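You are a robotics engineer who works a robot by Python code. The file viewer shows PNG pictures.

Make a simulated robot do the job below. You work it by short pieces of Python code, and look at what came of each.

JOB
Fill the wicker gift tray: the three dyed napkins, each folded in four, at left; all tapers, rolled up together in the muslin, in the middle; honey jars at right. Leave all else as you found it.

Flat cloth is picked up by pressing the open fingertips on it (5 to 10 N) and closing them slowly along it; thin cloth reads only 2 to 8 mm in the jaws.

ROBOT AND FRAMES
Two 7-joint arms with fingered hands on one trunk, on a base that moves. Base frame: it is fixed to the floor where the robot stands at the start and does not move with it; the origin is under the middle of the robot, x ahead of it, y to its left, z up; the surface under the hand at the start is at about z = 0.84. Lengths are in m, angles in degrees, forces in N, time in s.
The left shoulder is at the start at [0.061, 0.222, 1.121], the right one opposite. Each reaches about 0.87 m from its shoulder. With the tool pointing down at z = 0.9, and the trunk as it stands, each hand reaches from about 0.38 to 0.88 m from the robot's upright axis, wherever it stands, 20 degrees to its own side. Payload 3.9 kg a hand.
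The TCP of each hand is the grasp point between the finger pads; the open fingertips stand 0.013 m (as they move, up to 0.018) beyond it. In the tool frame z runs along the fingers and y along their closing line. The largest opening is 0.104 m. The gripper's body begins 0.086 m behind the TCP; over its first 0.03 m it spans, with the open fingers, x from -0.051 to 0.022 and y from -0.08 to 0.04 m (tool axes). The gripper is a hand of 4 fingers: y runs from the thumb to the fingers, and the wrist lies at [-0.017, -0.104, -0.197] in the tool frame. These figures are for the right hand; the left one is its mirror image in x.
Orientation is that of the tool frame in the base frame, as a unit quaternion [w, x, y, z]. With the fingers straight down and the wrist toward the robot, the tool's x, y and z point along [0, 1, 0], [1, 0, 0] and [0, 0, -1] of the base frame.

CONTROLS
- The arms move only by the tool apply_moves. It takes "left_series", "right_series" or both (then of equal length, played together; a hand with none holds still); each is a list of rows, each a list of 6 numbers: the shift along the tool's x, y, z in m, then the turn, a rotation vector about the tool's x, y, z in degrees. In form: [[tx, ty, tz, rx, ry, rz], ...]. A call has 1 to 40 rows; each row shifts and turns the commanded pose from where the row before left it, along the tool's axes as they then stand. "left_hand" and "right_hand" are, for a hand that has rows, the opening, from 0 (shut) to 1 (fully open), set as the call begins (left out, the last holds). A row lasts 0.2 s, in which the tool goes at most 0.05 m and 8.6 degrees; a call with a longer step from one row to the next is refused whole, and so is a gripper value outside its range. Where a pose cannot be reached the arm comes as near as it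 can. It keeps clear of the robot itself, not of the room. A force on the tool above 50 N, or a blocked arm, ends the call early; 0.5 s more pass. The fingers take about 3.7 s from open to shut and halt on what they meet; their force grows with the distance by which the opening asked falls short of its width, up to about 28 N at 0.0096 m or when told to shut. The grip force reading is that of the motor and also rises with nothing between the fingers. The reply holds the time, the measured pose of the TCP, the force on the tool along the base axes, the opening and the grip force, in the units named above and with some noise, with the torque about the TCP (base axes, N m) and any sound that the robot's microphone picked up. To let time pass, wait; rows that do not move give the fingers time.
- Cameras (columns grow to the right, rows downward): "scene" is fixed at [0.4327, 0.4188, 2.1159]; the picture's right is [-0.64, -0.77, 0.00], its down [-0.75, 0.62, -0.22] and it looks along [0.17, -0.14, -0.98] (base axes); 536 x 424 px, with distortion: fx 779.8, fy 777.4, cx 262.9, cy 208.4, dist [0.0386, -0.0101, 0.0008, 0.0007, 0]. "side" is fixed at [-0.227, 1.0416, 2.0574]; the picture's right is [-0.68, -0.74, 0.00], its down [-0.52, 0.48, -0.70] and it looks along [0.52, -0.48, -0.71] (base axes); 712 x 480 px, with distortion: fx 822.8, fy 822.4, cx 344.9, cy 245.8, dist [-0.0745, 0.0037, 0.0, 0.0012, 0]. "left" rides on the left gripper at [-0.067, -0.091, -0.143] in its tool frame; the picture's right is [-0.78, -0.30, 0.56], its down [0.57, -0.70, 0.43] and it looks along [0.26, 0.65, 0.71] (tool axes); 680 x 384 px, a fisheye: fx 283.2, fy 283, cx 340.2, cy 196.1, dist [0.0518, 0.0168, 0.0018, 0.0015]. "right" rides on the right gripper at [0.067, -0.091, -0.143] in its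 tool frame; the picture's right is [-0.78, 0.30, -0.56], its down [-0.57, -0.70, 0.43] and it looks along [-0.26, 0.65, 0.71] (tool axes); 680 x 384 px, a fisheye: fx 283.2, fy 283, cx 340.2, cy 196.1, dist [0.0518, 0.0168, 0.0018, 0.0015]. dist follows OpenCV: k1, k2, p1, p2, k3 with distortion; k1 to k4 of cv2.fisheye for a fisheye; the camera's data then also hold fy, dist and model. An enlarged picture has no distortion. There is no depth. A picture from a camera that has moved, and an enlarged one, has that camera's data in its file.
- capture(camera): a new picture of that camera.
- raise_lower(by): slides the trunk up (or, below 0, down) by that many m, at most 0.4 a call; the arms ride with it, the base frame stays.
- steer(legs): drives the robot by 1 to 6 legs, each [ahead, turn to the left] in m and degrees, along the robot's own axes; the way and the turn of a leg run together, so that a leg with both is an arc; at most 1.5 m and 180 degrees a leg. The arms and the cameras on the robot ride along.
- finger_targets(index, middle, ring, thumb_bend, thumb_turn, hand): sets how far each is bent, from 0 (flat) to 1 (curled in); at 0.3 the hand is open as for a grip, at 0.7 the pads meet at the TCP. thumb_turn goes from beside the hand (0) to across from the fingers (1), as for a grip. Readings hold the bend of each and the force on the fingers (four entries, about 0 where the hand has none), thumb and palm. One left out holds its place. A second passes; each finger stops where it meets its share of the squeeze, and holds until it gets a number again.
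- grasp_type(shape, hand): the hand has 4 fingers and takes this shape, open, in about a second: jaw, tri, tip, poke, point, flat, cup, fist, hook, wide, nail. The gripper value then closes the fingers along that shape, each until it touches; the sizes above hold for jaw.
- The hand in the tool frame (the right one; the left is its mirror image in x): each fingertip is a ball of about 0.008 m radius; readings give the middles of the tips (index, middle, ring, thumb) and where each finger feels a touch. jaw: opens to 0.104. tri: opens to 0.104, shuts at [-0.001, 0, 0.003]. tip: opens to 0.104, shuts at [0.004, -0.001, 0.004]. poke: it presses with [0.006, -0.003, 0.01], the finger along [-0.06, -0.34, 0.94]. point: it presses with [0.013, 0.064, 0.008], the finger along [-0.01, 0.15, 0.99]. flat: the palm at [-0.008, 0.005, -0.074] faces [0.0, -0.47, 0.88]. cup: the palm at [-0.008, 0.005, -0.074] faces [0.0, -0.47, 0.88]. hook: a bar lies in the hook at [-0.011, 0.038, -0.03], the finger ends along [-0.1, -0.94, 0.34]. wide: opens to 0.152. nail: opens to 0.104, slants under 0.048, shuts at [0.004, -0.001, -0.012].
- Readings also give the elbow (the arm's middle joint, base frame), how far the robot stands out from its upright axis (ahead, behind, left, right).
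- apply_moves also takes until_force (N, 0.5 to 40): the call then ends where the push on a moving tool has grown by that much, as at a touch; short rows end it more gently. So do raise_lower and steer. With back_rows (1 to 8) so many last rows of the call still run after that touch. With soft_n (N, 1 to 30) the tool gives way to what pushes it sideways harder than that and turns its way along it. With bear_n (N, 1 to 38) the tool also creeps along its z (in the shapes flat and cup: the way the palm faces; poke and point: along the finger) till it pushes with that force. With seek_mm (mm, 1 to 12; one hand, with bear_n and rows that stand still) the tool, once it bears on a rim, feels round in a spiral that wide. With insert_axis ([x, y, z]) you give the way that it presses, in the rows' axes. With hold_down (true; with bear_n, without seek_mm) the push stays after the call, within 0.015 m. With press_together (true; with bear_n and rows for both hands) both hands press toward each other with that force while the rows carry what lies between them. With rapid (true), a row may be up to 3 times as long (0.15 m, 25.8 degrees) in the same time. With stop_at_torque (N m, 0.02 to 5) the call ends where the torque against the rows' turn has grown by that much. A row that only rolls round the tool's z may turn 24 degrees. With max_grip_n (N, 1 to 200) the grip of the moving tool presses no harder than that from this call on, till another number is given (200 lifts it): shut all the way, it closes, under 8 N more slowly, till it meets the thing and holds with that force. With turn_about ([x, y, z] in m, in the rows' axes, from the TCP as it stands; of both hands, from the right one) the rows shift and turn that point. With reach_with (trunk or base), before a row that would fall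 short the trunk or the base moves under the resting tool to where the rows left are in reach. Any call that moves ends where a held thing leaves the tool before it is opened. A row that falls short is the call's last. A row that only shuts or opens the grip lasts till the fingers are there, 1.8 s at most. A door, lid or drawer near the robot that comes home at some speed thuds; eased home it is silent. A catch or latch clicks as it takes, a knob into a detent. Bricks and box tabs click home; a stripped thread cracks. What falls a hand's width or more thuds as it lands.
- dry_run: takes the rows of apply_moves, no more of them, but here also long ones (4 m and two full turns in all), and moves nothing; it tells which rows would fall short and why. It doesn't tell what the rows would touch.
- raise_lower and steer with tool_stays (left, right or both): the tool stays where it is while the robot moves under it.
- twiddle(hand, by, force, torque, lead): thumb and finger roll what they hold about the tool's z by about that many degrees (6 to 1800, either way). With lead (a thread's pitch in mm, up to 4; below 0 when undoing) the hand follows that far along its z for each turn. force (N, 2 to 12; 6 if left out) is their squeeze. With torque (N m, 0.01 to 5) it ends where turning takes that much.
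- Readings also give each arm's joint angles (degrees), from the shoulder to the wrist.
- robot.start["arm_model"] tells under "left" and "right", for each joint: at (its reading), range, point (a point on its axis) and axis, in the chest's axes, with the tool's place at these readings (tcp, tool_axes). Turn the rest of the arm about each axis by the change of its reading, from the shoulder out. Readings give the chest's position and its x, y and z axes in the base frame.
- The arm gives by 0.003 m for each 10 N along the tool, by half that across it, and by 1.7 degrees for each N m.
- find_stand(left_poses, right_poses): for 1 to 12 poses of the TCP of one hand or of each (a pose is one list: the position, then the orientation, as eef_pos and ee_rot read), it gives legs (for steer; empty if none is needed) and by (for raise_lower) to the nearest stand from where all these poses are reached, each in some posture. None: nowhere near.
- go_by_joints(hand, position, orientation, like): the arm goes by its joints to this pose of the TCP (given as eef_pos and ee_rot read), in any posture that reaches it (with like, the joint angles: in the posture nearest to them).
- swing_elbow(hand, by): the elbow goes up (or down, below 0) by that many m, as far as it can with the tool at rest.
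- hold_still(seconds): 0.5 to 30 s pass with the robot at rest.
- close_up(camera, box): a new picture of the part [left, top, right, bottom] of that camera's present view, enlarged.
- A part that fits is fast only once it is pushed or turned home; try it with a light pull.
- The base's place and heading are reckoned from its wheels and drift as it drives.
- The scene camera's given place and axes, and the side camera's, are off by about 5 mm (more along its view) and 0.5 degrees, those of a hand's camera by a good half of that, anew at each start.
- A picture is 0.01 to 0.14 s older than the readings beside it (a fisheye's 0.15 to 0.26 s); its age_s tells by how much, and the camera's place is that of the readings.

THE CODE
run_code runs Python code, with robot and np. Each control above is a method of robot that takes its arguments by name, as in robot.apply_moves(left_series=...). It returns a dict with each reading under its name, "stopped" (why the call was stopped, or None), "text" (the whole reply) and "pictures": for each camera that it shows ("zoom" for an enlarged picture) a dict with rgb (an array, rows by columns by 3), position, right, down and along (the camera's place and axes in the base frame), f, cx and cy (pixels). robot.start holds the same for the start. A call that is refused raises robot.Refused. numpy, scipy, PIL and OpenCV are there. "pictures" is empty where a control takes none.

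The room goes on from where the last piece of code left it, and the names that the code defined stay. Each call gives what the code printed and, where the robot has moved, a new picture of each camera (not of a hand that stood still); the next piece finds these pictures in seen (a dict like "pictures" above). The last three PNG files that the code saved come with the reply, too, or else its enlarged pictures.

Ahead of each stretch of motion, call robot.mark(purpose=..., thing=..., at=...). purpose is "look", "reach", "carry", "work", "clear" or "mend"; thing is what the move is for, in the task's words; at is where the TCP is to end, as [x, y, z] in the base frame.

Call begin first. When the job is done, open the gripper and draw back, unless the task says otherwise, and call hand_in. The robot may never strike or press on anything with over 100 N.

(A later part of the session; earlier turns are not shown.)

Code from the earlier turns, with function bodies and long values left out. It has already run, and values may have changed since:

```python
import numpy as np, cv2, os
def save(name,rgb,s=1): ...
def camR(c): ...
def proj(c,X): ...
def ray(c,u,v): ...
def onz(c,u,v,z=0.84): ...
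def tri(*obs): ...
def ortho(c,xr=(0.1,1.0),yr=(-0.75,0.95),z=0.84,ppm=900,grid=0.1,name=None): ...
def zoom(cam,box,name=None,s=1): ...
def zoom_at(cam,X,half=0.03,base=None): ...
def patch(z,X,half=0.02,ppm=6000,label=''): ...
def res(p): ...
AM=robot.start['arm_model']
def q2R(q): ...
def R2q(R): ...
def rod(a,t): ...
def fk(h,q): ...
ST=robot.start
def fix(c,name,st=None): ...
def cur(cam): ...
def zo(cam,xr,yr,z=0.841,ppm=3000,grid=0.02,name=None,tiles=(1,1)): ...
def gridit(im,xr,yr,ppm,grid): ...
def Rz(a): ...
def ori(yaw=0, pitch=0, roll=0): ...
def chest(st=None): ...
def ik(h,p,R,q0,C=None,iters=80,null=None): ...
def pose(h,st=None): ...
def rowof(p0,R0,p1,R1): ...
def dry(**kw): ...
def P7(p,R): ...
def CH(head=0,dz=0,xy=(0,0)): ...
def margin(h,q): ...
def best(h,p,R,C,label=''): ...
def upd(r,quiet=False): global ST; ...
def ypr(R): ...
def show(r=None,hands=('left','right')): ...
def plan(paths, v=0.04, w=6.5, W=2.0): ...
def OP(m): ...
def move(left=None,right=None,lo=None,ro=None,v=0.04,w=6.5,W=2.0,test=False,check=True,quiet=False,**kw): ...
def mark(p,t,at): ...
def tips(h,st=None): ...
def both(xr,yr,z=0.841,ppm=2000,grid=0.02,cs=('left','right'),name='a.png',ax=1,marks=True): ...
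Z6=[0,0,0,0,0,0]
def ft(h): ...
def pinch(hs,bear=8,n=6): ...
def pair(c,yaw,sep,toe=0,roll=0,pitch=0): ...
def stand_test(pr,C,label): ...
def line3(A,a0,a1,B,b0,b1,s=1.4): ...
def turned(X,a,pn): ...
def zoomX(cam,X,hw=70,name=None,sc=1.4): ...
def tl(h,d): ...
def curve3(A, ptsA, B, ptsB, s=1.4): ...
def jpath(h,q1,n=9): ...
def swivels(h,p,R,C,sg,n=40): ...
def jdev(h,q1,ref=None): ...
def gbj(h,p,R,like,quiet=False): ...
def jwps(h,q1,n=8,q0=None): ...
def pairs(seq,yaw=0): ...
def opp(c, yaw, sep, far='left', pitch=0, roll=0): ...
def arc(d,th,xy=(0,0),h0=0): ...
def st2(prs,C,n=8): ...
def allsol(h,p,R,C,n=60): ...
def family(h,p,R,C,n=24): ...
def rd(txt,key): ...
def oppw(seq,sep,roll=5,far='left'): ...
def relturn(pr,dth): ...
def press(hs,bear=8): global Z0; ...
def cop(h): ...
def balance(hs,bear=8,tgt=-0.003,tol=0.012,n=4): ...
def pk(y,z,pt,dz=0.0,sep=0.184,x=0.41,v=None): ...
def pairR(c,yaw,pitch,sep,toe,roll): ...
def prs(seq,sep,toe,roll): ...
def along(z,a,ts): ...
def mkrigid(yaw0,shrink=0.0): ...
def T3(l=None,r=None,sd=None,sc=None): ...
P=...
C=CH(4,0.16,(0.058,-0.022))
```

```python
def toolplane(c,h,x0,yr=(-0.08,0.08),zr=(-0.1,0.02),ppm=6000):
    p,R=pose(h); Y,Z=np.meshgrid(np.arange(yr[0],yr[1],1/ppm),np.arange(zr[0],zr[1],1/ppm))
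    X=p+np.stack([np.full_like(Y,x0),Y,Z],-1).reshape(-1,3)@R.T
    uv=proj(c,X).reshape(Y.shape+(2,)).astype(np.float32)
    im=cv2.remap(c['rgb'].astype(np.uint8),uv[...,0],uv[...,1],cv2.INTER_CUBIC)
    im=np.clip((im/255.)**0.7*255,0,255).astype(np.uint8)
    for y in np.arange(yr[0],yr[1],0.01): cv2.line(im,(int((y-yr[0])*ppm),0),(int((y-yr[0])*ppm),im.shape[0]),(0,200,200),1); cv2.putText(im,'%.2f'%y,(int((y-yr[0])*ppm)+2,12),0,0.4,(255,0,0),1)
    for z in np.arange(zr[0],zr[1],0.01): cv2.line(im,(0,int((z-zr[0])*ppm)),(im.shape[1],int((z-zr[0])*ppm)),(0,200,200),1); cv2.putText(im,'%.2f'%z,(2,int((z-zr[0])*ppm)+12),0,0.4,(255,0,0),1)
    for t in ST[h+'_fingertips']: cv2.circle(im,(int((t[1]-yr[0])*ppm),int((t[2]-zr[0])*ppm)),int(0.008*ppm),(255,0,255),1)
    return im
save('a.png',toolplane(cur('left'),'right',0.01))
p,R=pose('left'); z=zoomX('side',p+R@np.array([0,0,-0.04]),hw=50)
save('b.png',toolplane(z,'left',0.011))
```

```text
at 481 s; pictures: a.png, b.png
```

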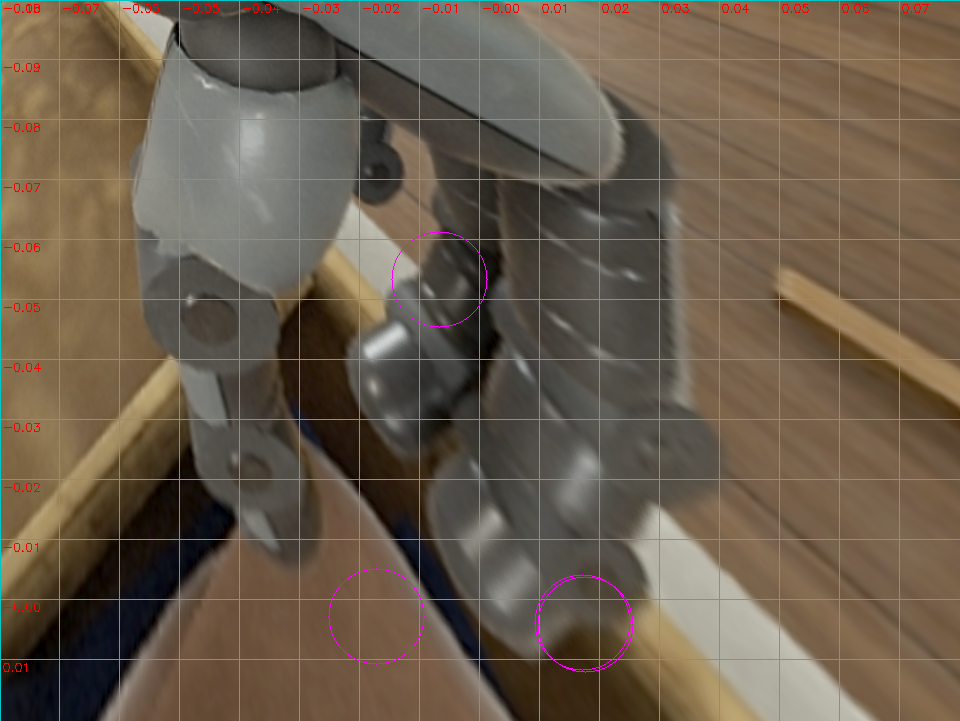

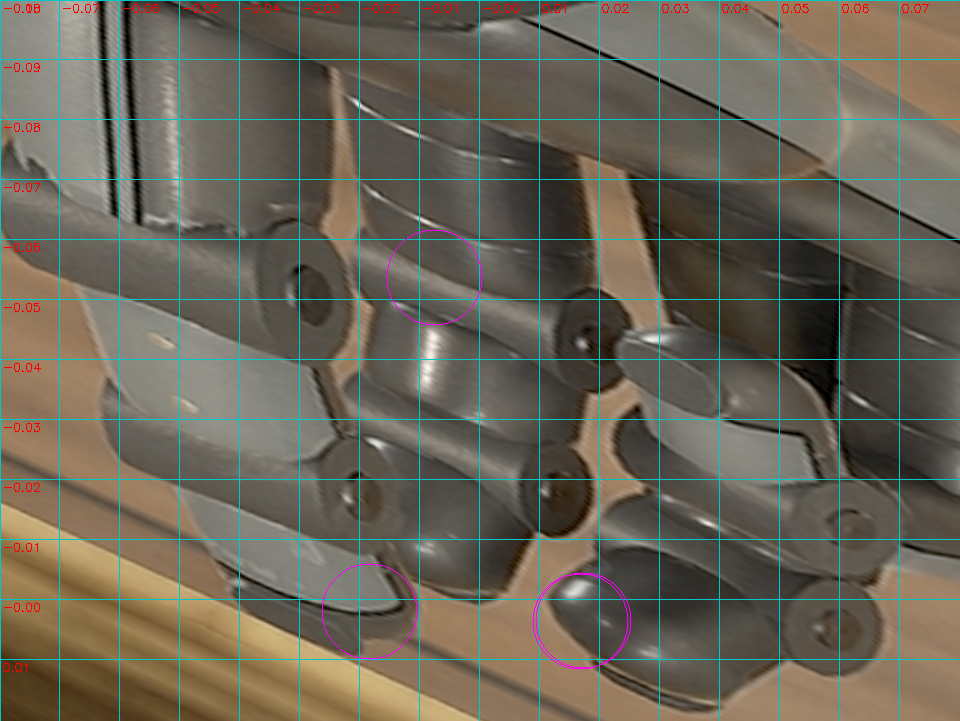

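```python
mark('reach','tapers',(0.47,-0.087,0.92))
upd(robot.steer(legs=[[-0.075,0],[-0.075,-18]]),True); show(None,('left','right'))
T1=np.array([0.394,0.2577,0.8515]); T2=np.array([0.470,-0.087,0.8515])
L=[((0.55,0.17,0.96),ori(-50,8)),(T1+[0,0.008,0.045],ori(-87.4,-10))]
Rr=[((0.58,-0.05,0.96),ori(50,8,6)),(T2+[0,-0.008,0.045],ori(92.6,-10))]
if move(left=L,right=Rr,test=True):
    mark('reach','tapers',T2+[0,-0.008,0.045])
    move(left=L,right=Rr,lo=0.038,ro=0.038)
```

```text
t 483.4 stopped: None base [0.0624, -0.0229, 4.0] chest z 1.2791
  left [0.7195 0.0645 0.9584] ypr [-16.6  24.2  -3.9] F [-0.4  0.1  0. ] open 0.0204 grip 0.1 ff [0.0, 0.1, 0.0, 0.1, 0.0, 0.0] 
      q [ 75  30 -77  65  80 -67  32] elbow [0.41 0.27 1.24]
  right [ 0.6988 -0.0116  0.9585] ypr [ 8.3 22.5 18.3] F [-0.1  1.  -0.4] open 0.0186 grip 0.0 ff [0.0, 0.1, 0.1, 0.0, 0.0, 0.0] 
      q [ 68  41 -73  83  75 -59  61] elbow [ 0.43 -0.33  1.23]
17 rows; every row is in reach
t 487.3 stopped: None base [0.0626, -0.0229, 4.0] chest z 1.2788
  left [0.3928 0.2656 0.897 ] ypr [-87.3 -10.    0.2] F [ 0.2  0.8 -0.9] open 0.039 grip 0.0 ff [0.1, 0.1, 0.0, 0.0, 0.0, 0.1] 
      q [ 33  97 -66 121 140 -42 -96] elbow [0.16 0.49 1.31]
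  right [ 0.4683 -0.0947  0.8971] ypr [ 92.5 -10.2  -0.1] F [-0.1  0.8 -0.2] open 0.0375 grip 0.1 ff [0.0, 0.0, 0.0, 0.0, 0.1, 0.1] 
      q [ 49  76 -78 126 105 -28 -51] elbow [ 0.31 -0.48  1.25]
  | left joints allow a turn about the tool's z of: [150.0, -40.0]
  | right joints allow a turn about the tool's z of: [10.0, -230.0]
at 487 s; pictures: scene, right, left, side
```

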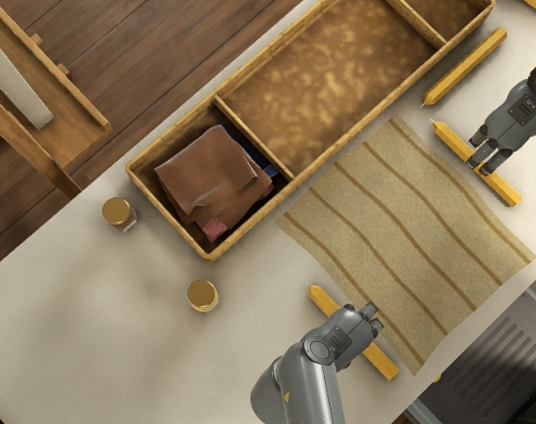

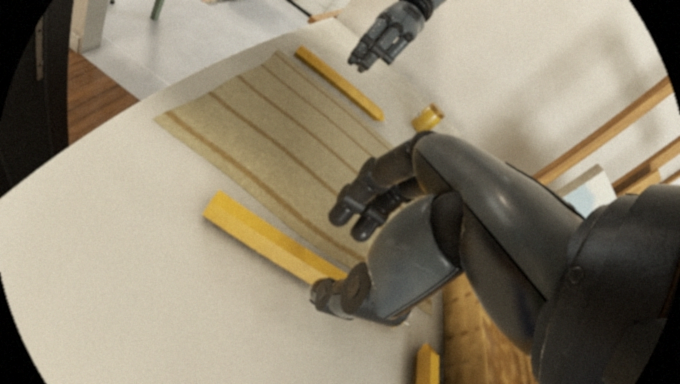

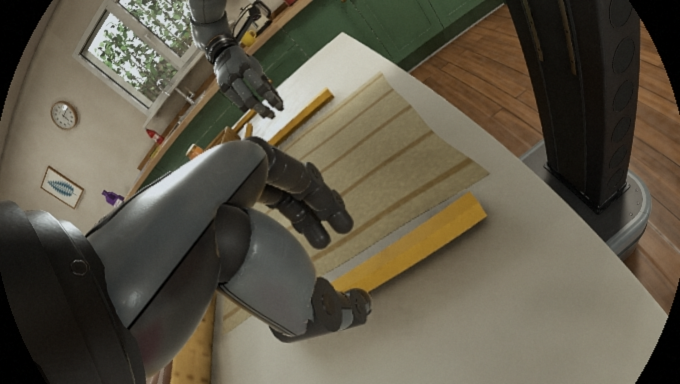

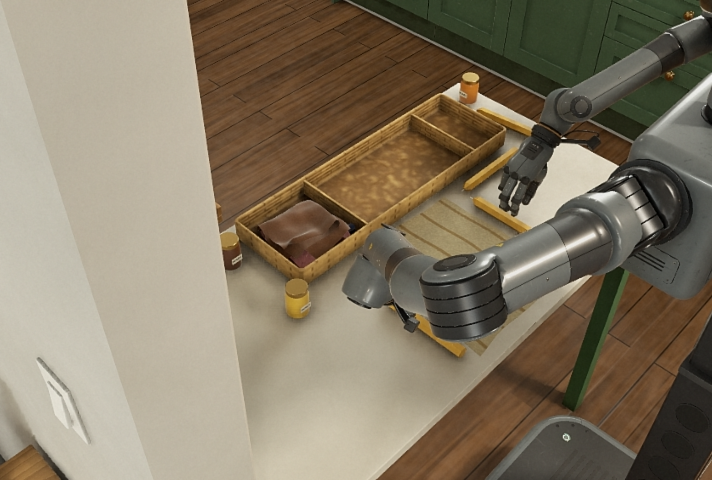

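```python
a=zo('left',(0.27,0.51),(0.20,0.32),z=0.8515,ppm=4000,grid=0.01,tiles=(3,1))
b=zo('right',(0.35,0.59),(-0.15,-0.03),z=0.8515,ppm=4000,grid=0.01,tiles=(3,1))
def drawtips(im,h,xr,yr,ppm):
    for t_ in tips(h): cv2.circle(im,(int((yr[1]-t_[1])*ppm),int((xr[1]-t_[0])*ppm)),int(0.008*ppm),(255,0,255),1,cv2.LINE_AA)
drawtips(a,'left',(0.27,0.51),(0.20,0.32),4000); drawtips(b,'right',(0.35,0.59),(-0.15,-0.03),4000)
n=min(len(a),len(b)); save('a.png',np.concatenate([a[:n],b[:n]],1))
zo('scene',(0.62,0.84),(0.16,0.46),z=0.88,ppm=3000,grid=0.02,name='b.png')
print(np.round(tips('left'),4),np.round(tips('right'),4))
```

```text
[[0.3853 0.2373 0.8975]
 [0.4054 0.2399 0.8989]
 [0.4209 0.2838 0.9488]
 [0.3919 0.2922 0.8899]] [[ 0.4577 -0.0678  0.8974]
 [ 0.4781 -0.0666  0.8976]
 [ 0.4988 -0.1095  0.9486]
 [ 0.4692 -0.1209  0.8885]]
at 487 s; pictures: a.png, b.png
```

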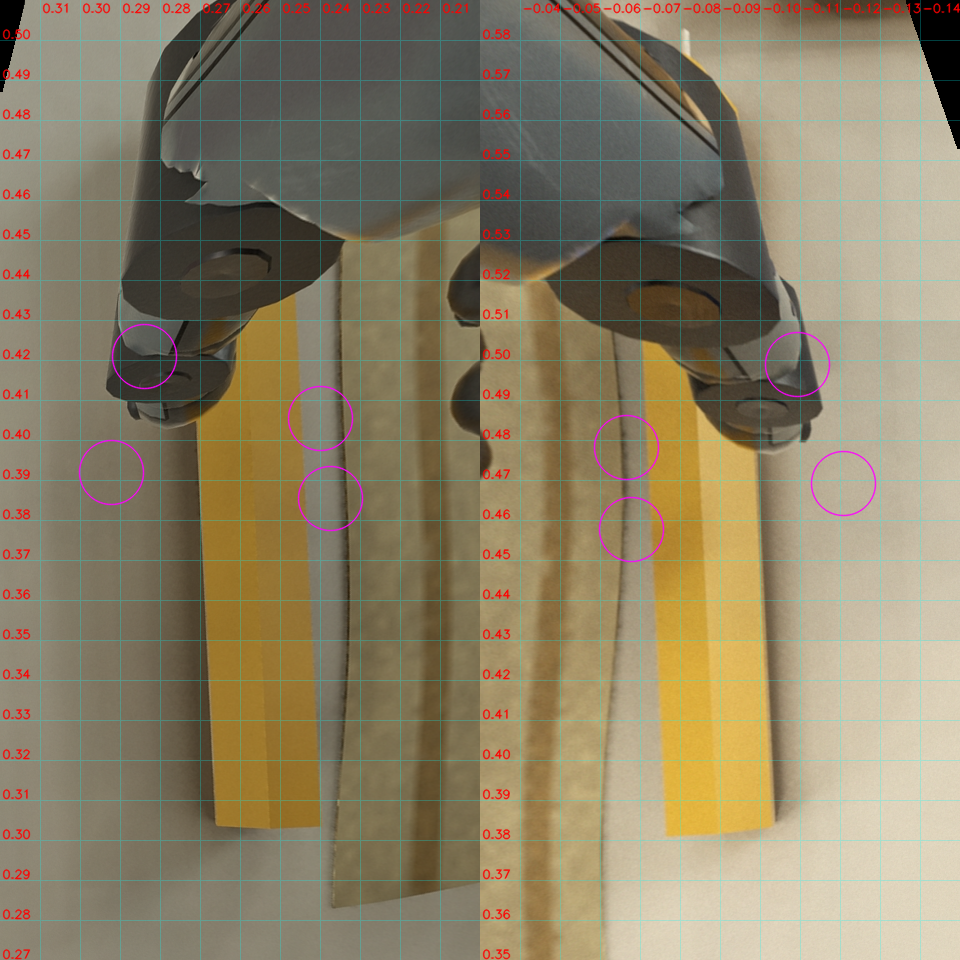

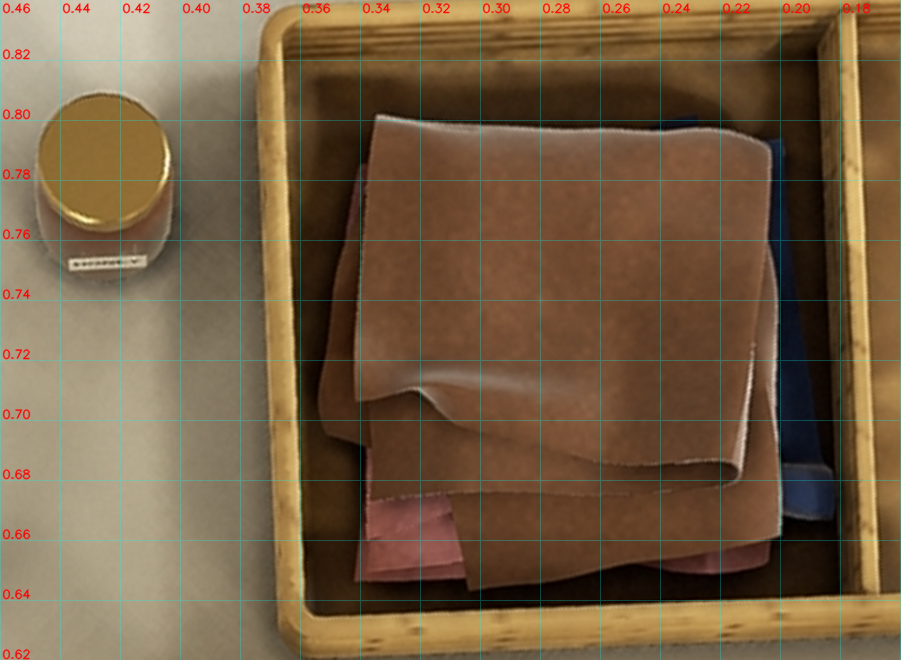

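```python
gL=np.array([0.3945,0.2583+0.0025,0.861]); gR=np.array([0.4745,-0.087-0.0025,0.863])
mark('reach','tapers',gR)
move(left=[(gL+[0,0.001,0.012],ori(-87.3,-17)),(gL,None,0.01)],right=[(gR+[0,-0.001,0.012],ori(93,-17)),(gR,None,0.01)],lo=0.034,ro=0.034,v=0.02)
upd(robot.apply_moves(left_series=[Z6]*3,right_series=[Z6]*3,bear_n=2.5),True); show(None,('left','right'))
print(np.round(tips('left'),4),np.round(tips('right'),4))
```

```text
t 488.7 stopped: None base [0.0626, -0.0229, 4.0] chest z 1.2789
  left [0.395  0.2609 0.8605] ypr [-87.4 -17.4  -0.3] F [ 0.1  1.7 -0.5] open 0.0327 grip 0.1 ff [0.0, 0.1, 0.1, 0.1, 0.1, 0.0] 
      q [  30   89  -67  110  149  -47 -108] elbow [0.17 0.49 1.27]
  right [ 0.4746 -0.0898  0.8628] ypr [ 92.9 -16.7  -0.1] F [-0.1  0.5 -0.5] open 0.0345 grip 0.1 ff [0.1, 0.1, 0.0, 0.1, 0.0, 0.0] 
      q [ 40  70 -71 116 118 -30 -70] elbow [ 0.31 -0.47  1.21]
  | left joints allow a turn about the tool's z of: [140.0, -70.0]
  | right joints allow a turn about the tool's z of: [10.0, -230.0]
t 489.5 stopped: None base [0.0626, -0.0229, 4.0] chest z 1.2789
  left [0.3943 0.2603 0.8591] ypr [-87.5 -17.4  -0.4] F [ 0.4  1.6 -0.6] open 0.0327 grip 0.2 ff [0.0, 0.0, 0.0, 0.0, 0.3, 0.0] 
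      q [  30   89  -67  110  149  -47 -108] elbow [0.18 0.49 1.27]
  right [ 0.4749 -0.0897  0.8621] ypr [ 92.9 -16.6  -0.2] F [-0.2 -0.3  4. ] open 0.0351 grip 0.0 ff [0.0, 0.0, 0.1, 0.0, 4.2, 0.0] 
      q [ 40  70 -72 116 118 -30 -70] elbow [ 0.31 -0.47  1.21]
  | left joints allow a turn about the tool's z of: [140.0, -70.0]
  | right joints allow a turn about the tool's z of: [10.0, -230.0]
[[0.3859 0.2348 0.8624]
 [0.4061 0.2358 0.863 ]
 [0.4227 0.2848 0.908 ]
 [0.3932 0.2835 0.8493]] [[ 0.4648 -0.0646  0.8654]
 [ 0.4845 -0.0642  0.8652]
 [ 0.5057 -0.1099  0.9116]
 [ 0.4766 -0.1131  0.8523]]
at 490 s; pictures: scene, right, left, side
```

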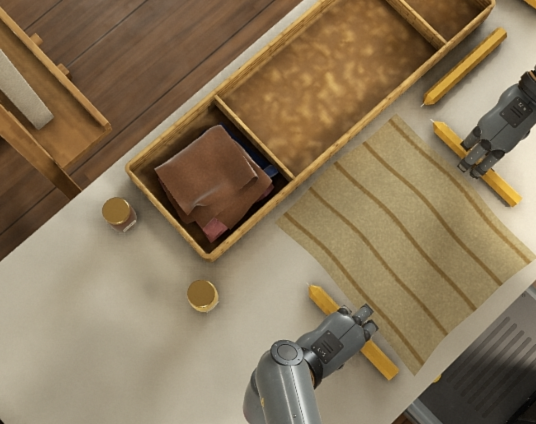

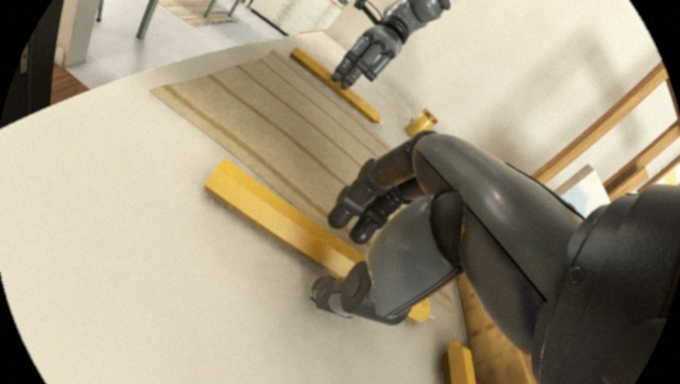

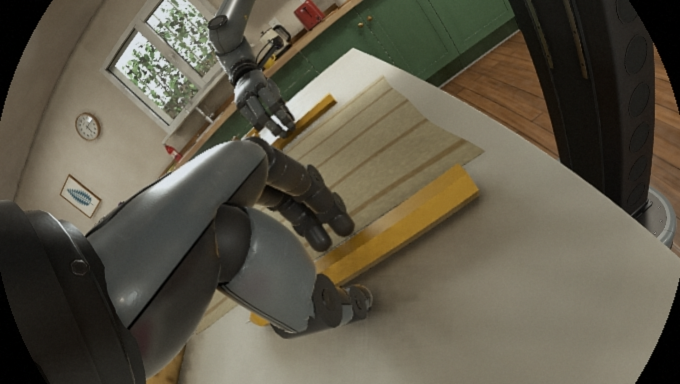

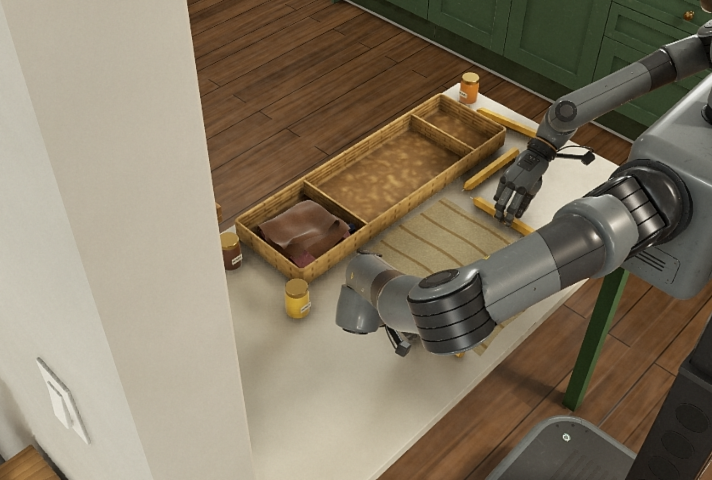

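```python
upd(robot.apply_moves(left_series=[[0,0,0.001,0,0,0]]+[Z6]*3,right_series=[Z6]*4,left_hand=0,right_hand=0,max_grip_n=8),True); show(None,('left','right'))
pL,RL=pose('left'); pR,RR=pose('right'); GL0=(pL.copy(),RL.copy()); GR0=(pR.copy(),RR.copy())
ok=all(0.016<ST[h+'_opening']<0.027 for h in('left','right'))
print(ok,np.round(tips('left'),4),np.round(tips('right'),4))
if ok:
    mark('carry','tapers',pR+[0,0,0.04])
    move(left=[(pL+[0,0,0.04],RL)],right=[(pR+[0,0,0.04],RR)],v=0.015)
    zoomX('left',pose('left')[0]+[-0.05,0,-0.005],hw=90,name='a.png'); zoomX('right',pose('right')[0]+[-0.05,0,-0.005],hw=90,name='b.png')
```

```text
t 490.8 stopped: None base [0.0626, -0.0229, 4.0] chest z 1.2788
  left [0.395  0.2597 0.8588] ypr [-87.5 -17.4  -0.4] F [0.1 1.5 1.9] open 0.0165 grip 5.3 ff [2.3, 3.1, 0.0, 0.0, 4.2, 0.0] 
      q [  30   89  -67  110  149  -47 -108] elbow [0.18 0.49 1.27]
  right [ 0.4744 -0.0893  0.8613] ypr [ 93.  -16.6  -0.1] F [-0.5  1.   0.6] open 0.0177 grip 7.5 ff [2.8, 1.8, 0.0, 0.0, 3.8, 0.0] 
      q [ 40  70 -72 116 118 -30 -70] elbow [ 0.31 -0.47  1.21]
  | left joints allow a turn about the tool's z of: [140.0, -70.0]
  | right joints allow a turn about the tool's z of: [10.0, -230.0]
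True [[0.3876 0.2432 0.8608]
 [0.4068 0.2432 0.8596]
 [0.4241 0.2844 0.9104]
 [0.3947 0.273  0.851 ]] [[ 0.4656 -0.0751  0.8619]
 [ 0.4844 -0.0726  0.8613]
 [ 0.5058 -0.1112  0.9132]
 [ 0.4751 -0.107   0.8529]]
t 492.1 stopped: stopped in row 4 (left hand): the held thing left the tool; the commanded pose is now the measured one base [0.0626, -0.0229, 4.0] chest z 1.2788
  left [0.3953 0.2597 0.8893] ypr [-87.4 -17.1  -0.2] F [-0.2  1.2 -0.8] open 0.0 grip 0.7 ff [0.0, 0.1, 0.0, 0.0, 0.1, 0.0] 
      q [  31   93  -65  114  150  -47 -106] elbow [0.17 0.49 1.29]
  right [ 0.4755 -0.0892  0.8925] ypr [ 93.  -16.6  -0.1] F [ 0.   0.5 -0.4] open 0.0 grip 0.1 ff [0.0, 0.0, 0.0, 0.1, 0.0, 0.0] 
      q [ 42  74 -70 121 118 -30 -66] elbow [ 0.31 -0.48  1.23]
  | left joints allow a turn about the tool's z of: [140.0, -60.0]
  | right joints allow a turn about the tool's z of: [10.0, -230.0]
  | stopped in row 4 (left hand): the held thing left the tool; the commanded pose is now the measured one
at 492 s; pictures: scene, right, left, side, a.png, b.png
```

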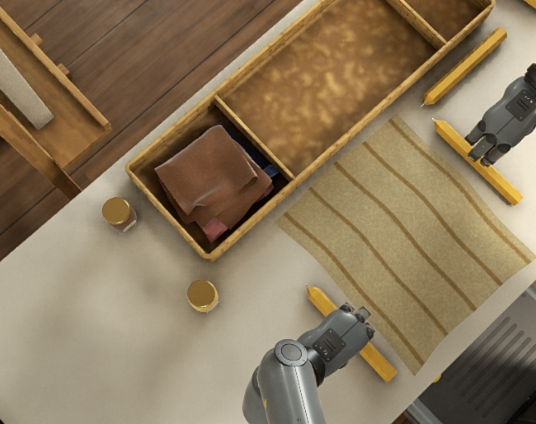

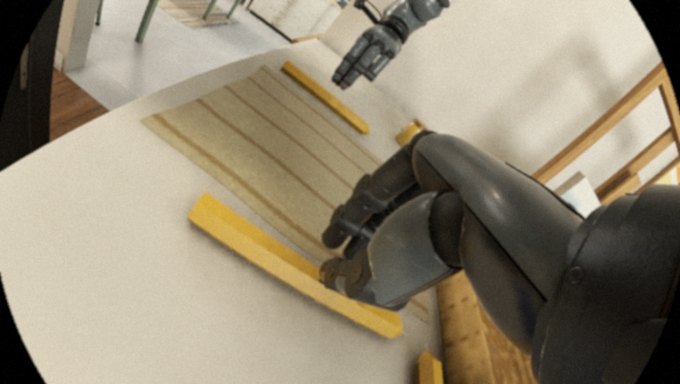

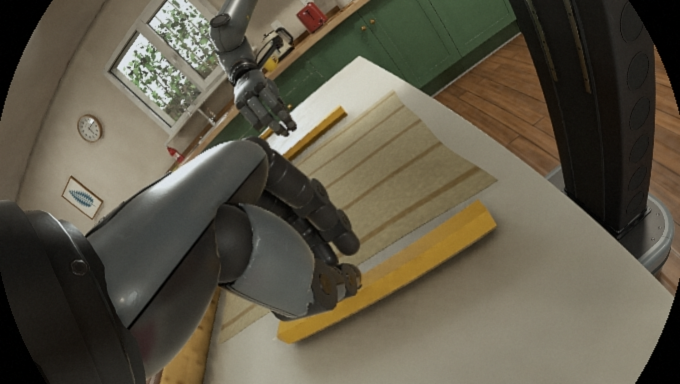

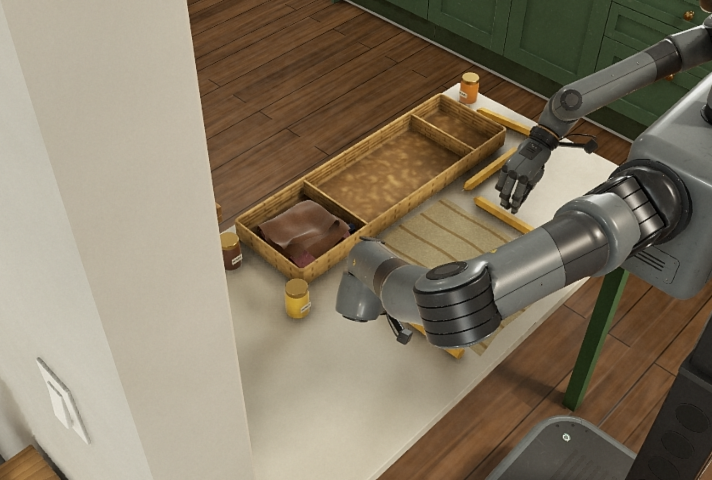

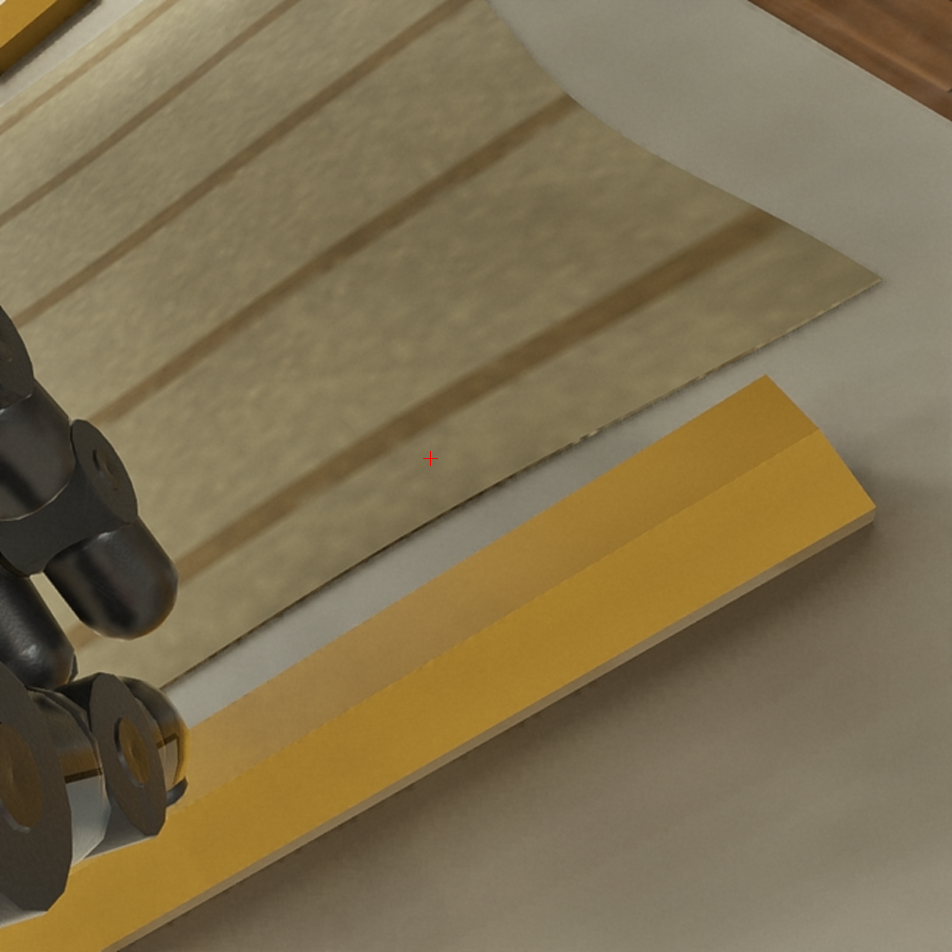

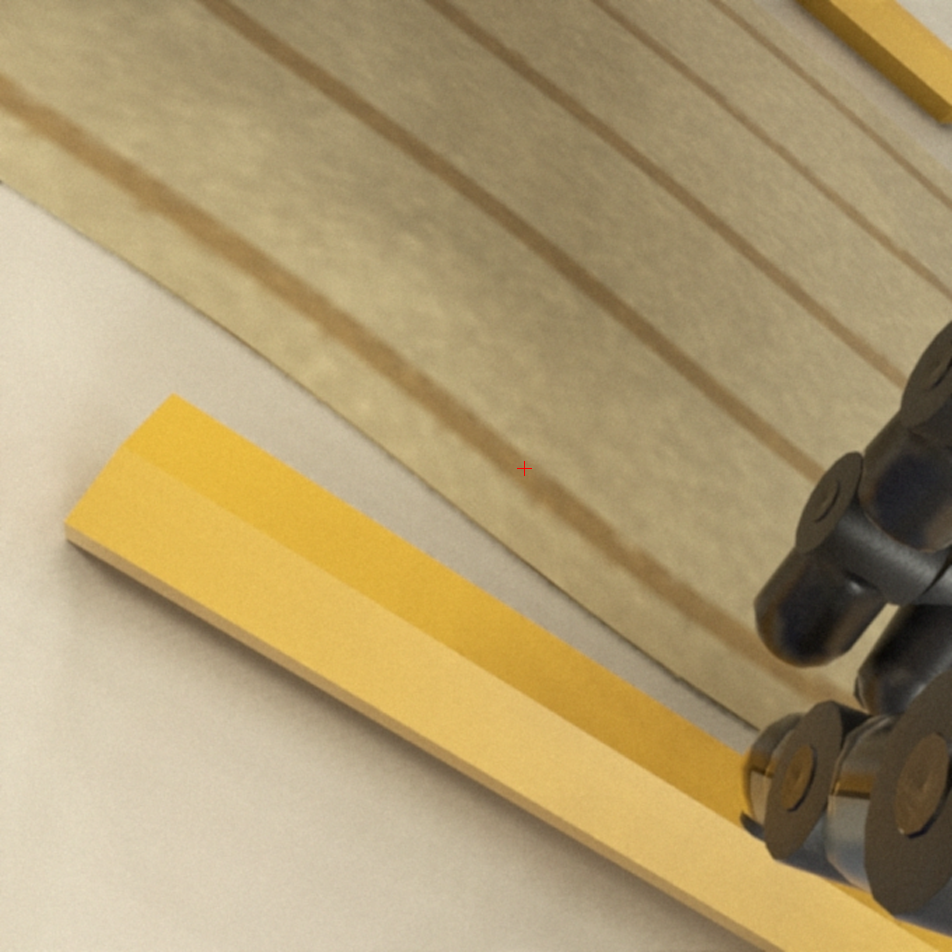

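```python
a=zo('left',(0.27,0.51),(0.20,0.32),z=0.8515,ppm=4000,grid=0.01,tiles=(3,1))
b=zo('right',(0.35,0.59),(-0.15,-0.03),z=0.8515,ppm=4000,grid=0.01,tiles=(3,1))
n=min(len(a),len(b)); save('a.png',np.concatenate([a[:n],b[:n]],1))
z=zoomX('side',[0.685,-0.354,0.85],hw=40,name='b.png')
zc=zoomX('scene',[0.61,-0.27,0.85],hw=30,name='c.png')
```

```text
at 492 s; pictures: a.png, b.png, c.png
```

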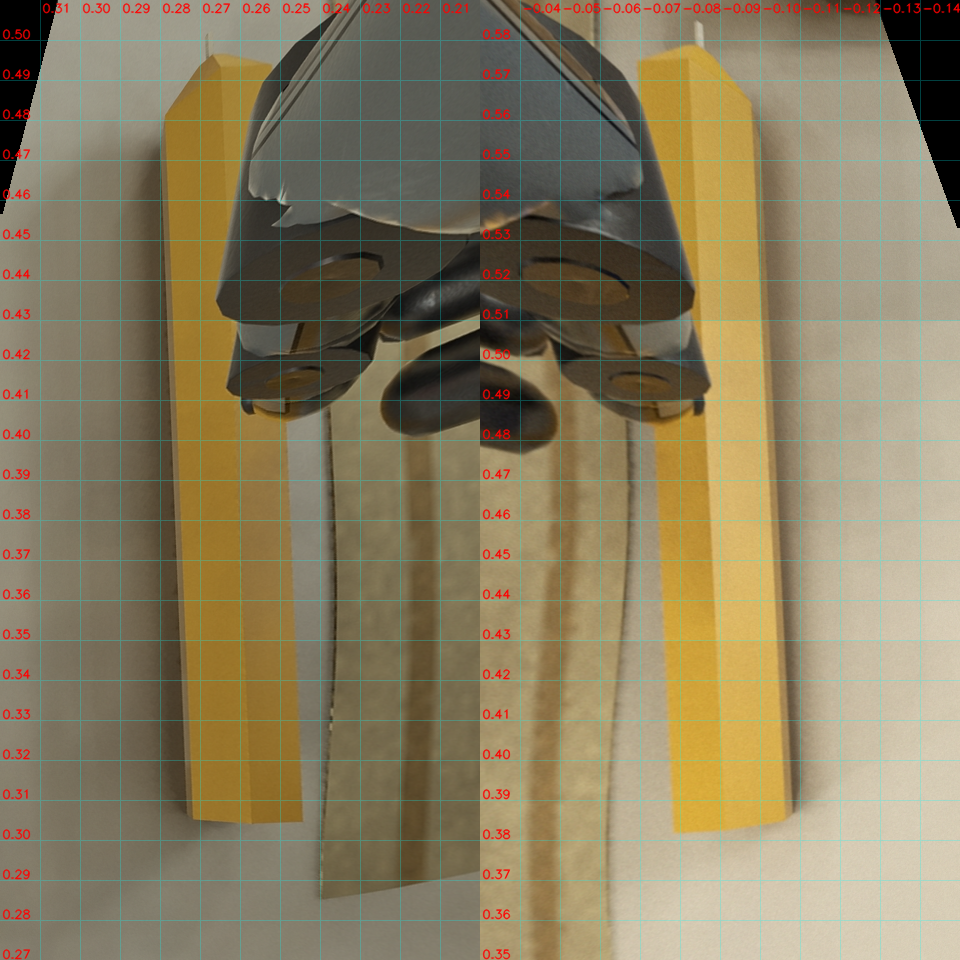

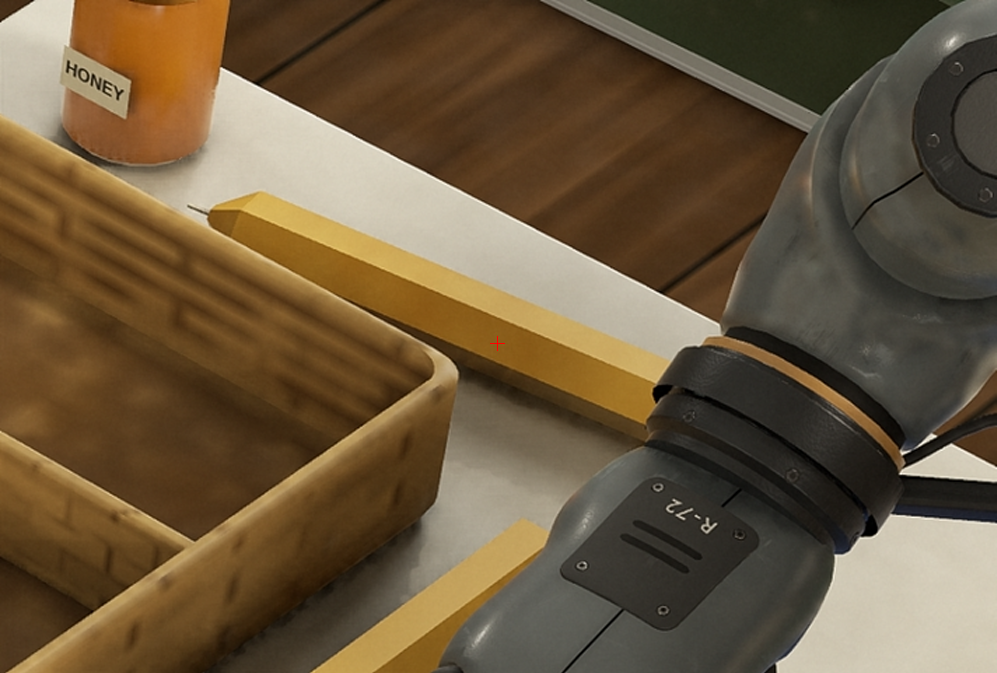

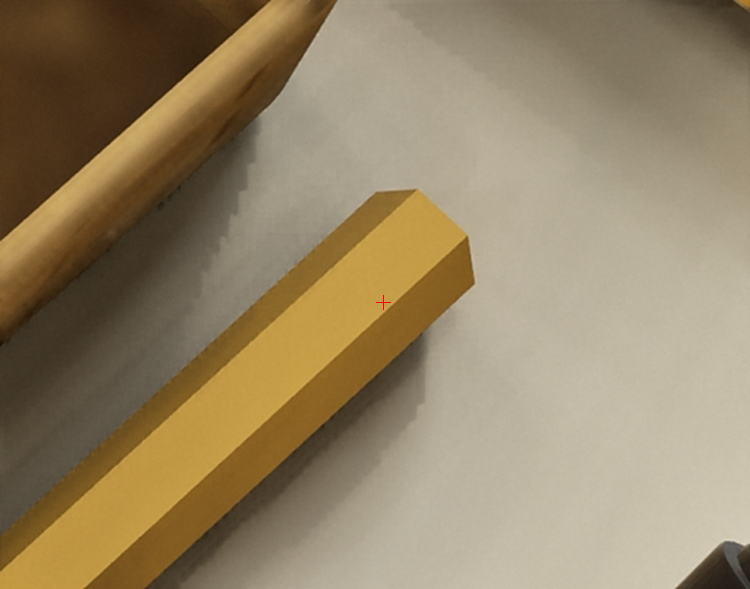

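```python
gL=np.array([0.3955,0.2635,0.8555]); gR=np.array([0.4755,-0.090,0.858])
mark('mend','tapers',gR)
upd(robot.apply_moves(left_series=[[0,0,0,0,0,0]]*1,right_series=[Z6]*1,left_hand=OP(0.036),right_hand=OP(0.036)),True) if False else None
move(left=[(gL+[0,0,0.028],ori(-87.7,-3),0.01),(gL+[0,0,0.02],ori(-87.7,0),0.004),(gL,None,0.01)],right=[(gR+[0,0,0.028],ori(92.8,-3),0.01),(gR+[0,0,0.02],ori(92.8,0),0.004),(gR,None,0.01)],lo=0.036,ro=0.036,w=5,quiet=True)
upd(robot.apply_moves(left_series=[Z6]*4,right_series=[Z6]*4,bear_n=4),True); show(None,('left','right'))
print(np.round(tips('left'),4),np.round(tips('right'),4))
```

```text
t 495.4 stopped: None base [0.0626, -0.0229, 4.0] chest z 1.2781
  left [0.3951 0.2632 0.8513] ypr [-87.7  -0.3   0.1] F [0.2 0.  1.2] open 0.033 grip 0.1 ff [0.9, 0.1, 0.1, 0.0, 0.7, 0.1] 
      q [ 36  91 -73 124 115 -36 -77] elbow [0.18 0.49 1.28]
  right [ 0.4756 -0.0898  0.8543] ypr [92.6 -0.1 -0.3] F [0.2 0.7 3.3] open 0.0354 grip 0.1 ff [0.6, 0.0, 0.0, 0.0, 2.6, 0.0] 
      q [ 53  68 -87 122  82 -30 -31] elbow [ 0.34 -0.46  1.23]
  | left joints allow a turn about the tool's z of: [200.0, -20.0]
  | right joints allow a turn about the tool's z of: [170.0, -230.0]
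[[0.3865 0.2373 0.8472]
 [0.4075 0.2377 0.8477]
 [0.4246 0.2708 0.905 ]
 [0.3939 0.2909 0.8477]] [[ 0.4663 -0.0655  0.8509]
 [ 0.4849 -0.0628  0.8505]
 [ 0.5052 -0.0958  0.9089]
 [ 0.477  -0.1165  0.8515]]
at 495 s; pictures: scene, right, left, side
```

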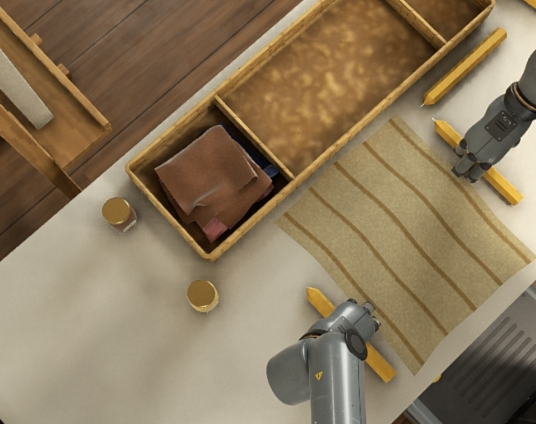

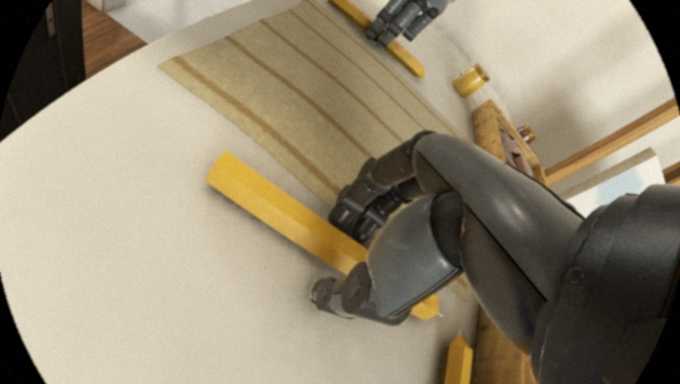

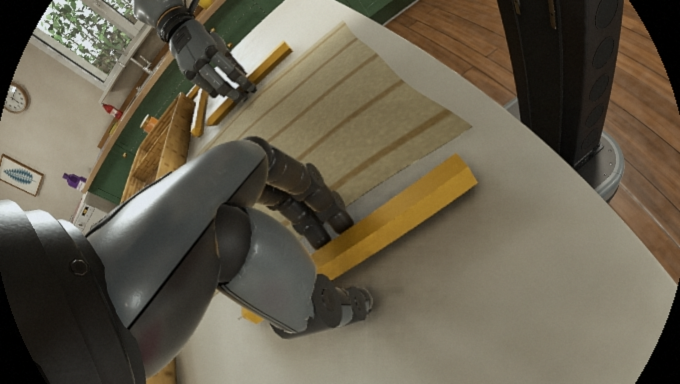

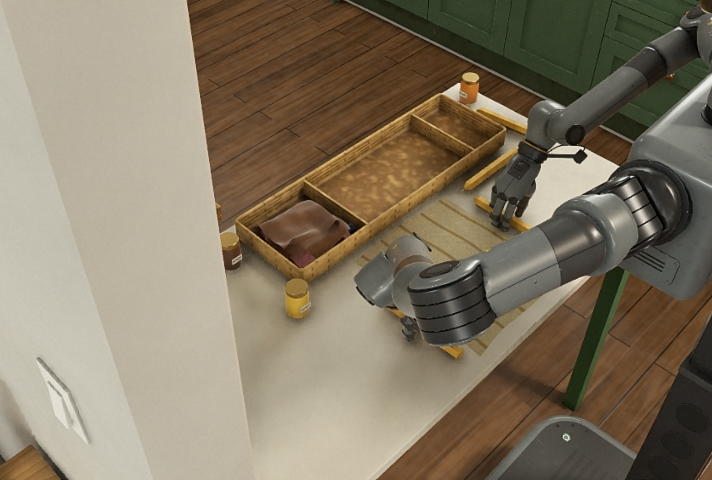

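```python
upd(robot.apply_moves(left_series=[Z6]*5,right_series=[Z6]*5,left_hand=0,right_hand=0,max_grip_n=8,bear_n=4),True); show(None,('left','right'))
print(np.round(tips('left'),4),np.round(tips('right'),4))
zoomX('left',pose('left')[0]+[-0.04,0,-0.005],hw=90,name='a.png'); zoomX('right',pose('right')[0]+[-0.04,0,-0.005],hw=90,name='b.png')
```

```text
t 497.8 stopped: None base [0.0626, -0.0229, 4.0] chest z 1.2779
  left [0.3952 0.2625 0.851 ] ypr [-87.6  -0.5  -0. ] F [-0.6 -0.4  3.4] open 0.0201 grip 8.5 ff [7.1, 4.0, 0.0, 0.0, 7.7, 0.0] 
      q [ 36  91 -73 123 116 -36 -77] elbow [0.18 0.49 1.28]
  right [ 0.4751 -0.0903  0.8542] ypr [92.6  0.  -0.2] F [0.1 0.1 2.9] open 0.0177 grip 8.3 ff [4.5, 4.2, 0.0, 0.1, 12.1, 0.0] 
      q [ 53  68 -87 122  82 -30 -31] elbow [ 0.34 -0.46  1.23]
  | left joints allow a turn about the tool's z of: [200.0, -20.0]
  | right joints allow a turn about the tool's z of: [170.0, -230.0]
[[0.3882 0.2444 0.8469]
 [0.4071 0.2453 0.846 ]
 [0.4255 0.2691 0.9148]
 [0.3956 0.28   0.8478]] [[ 0.4659 -0.0743  0.8499]
 [ 0.4848 -0.0743  0.8503]
 [ 0.5054 -0.0942  0.9186]
 [ 0.4759 -0.1109  0.8521]]
at 498 s; pictures: scene, right, left, side, a.png, b.png
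```

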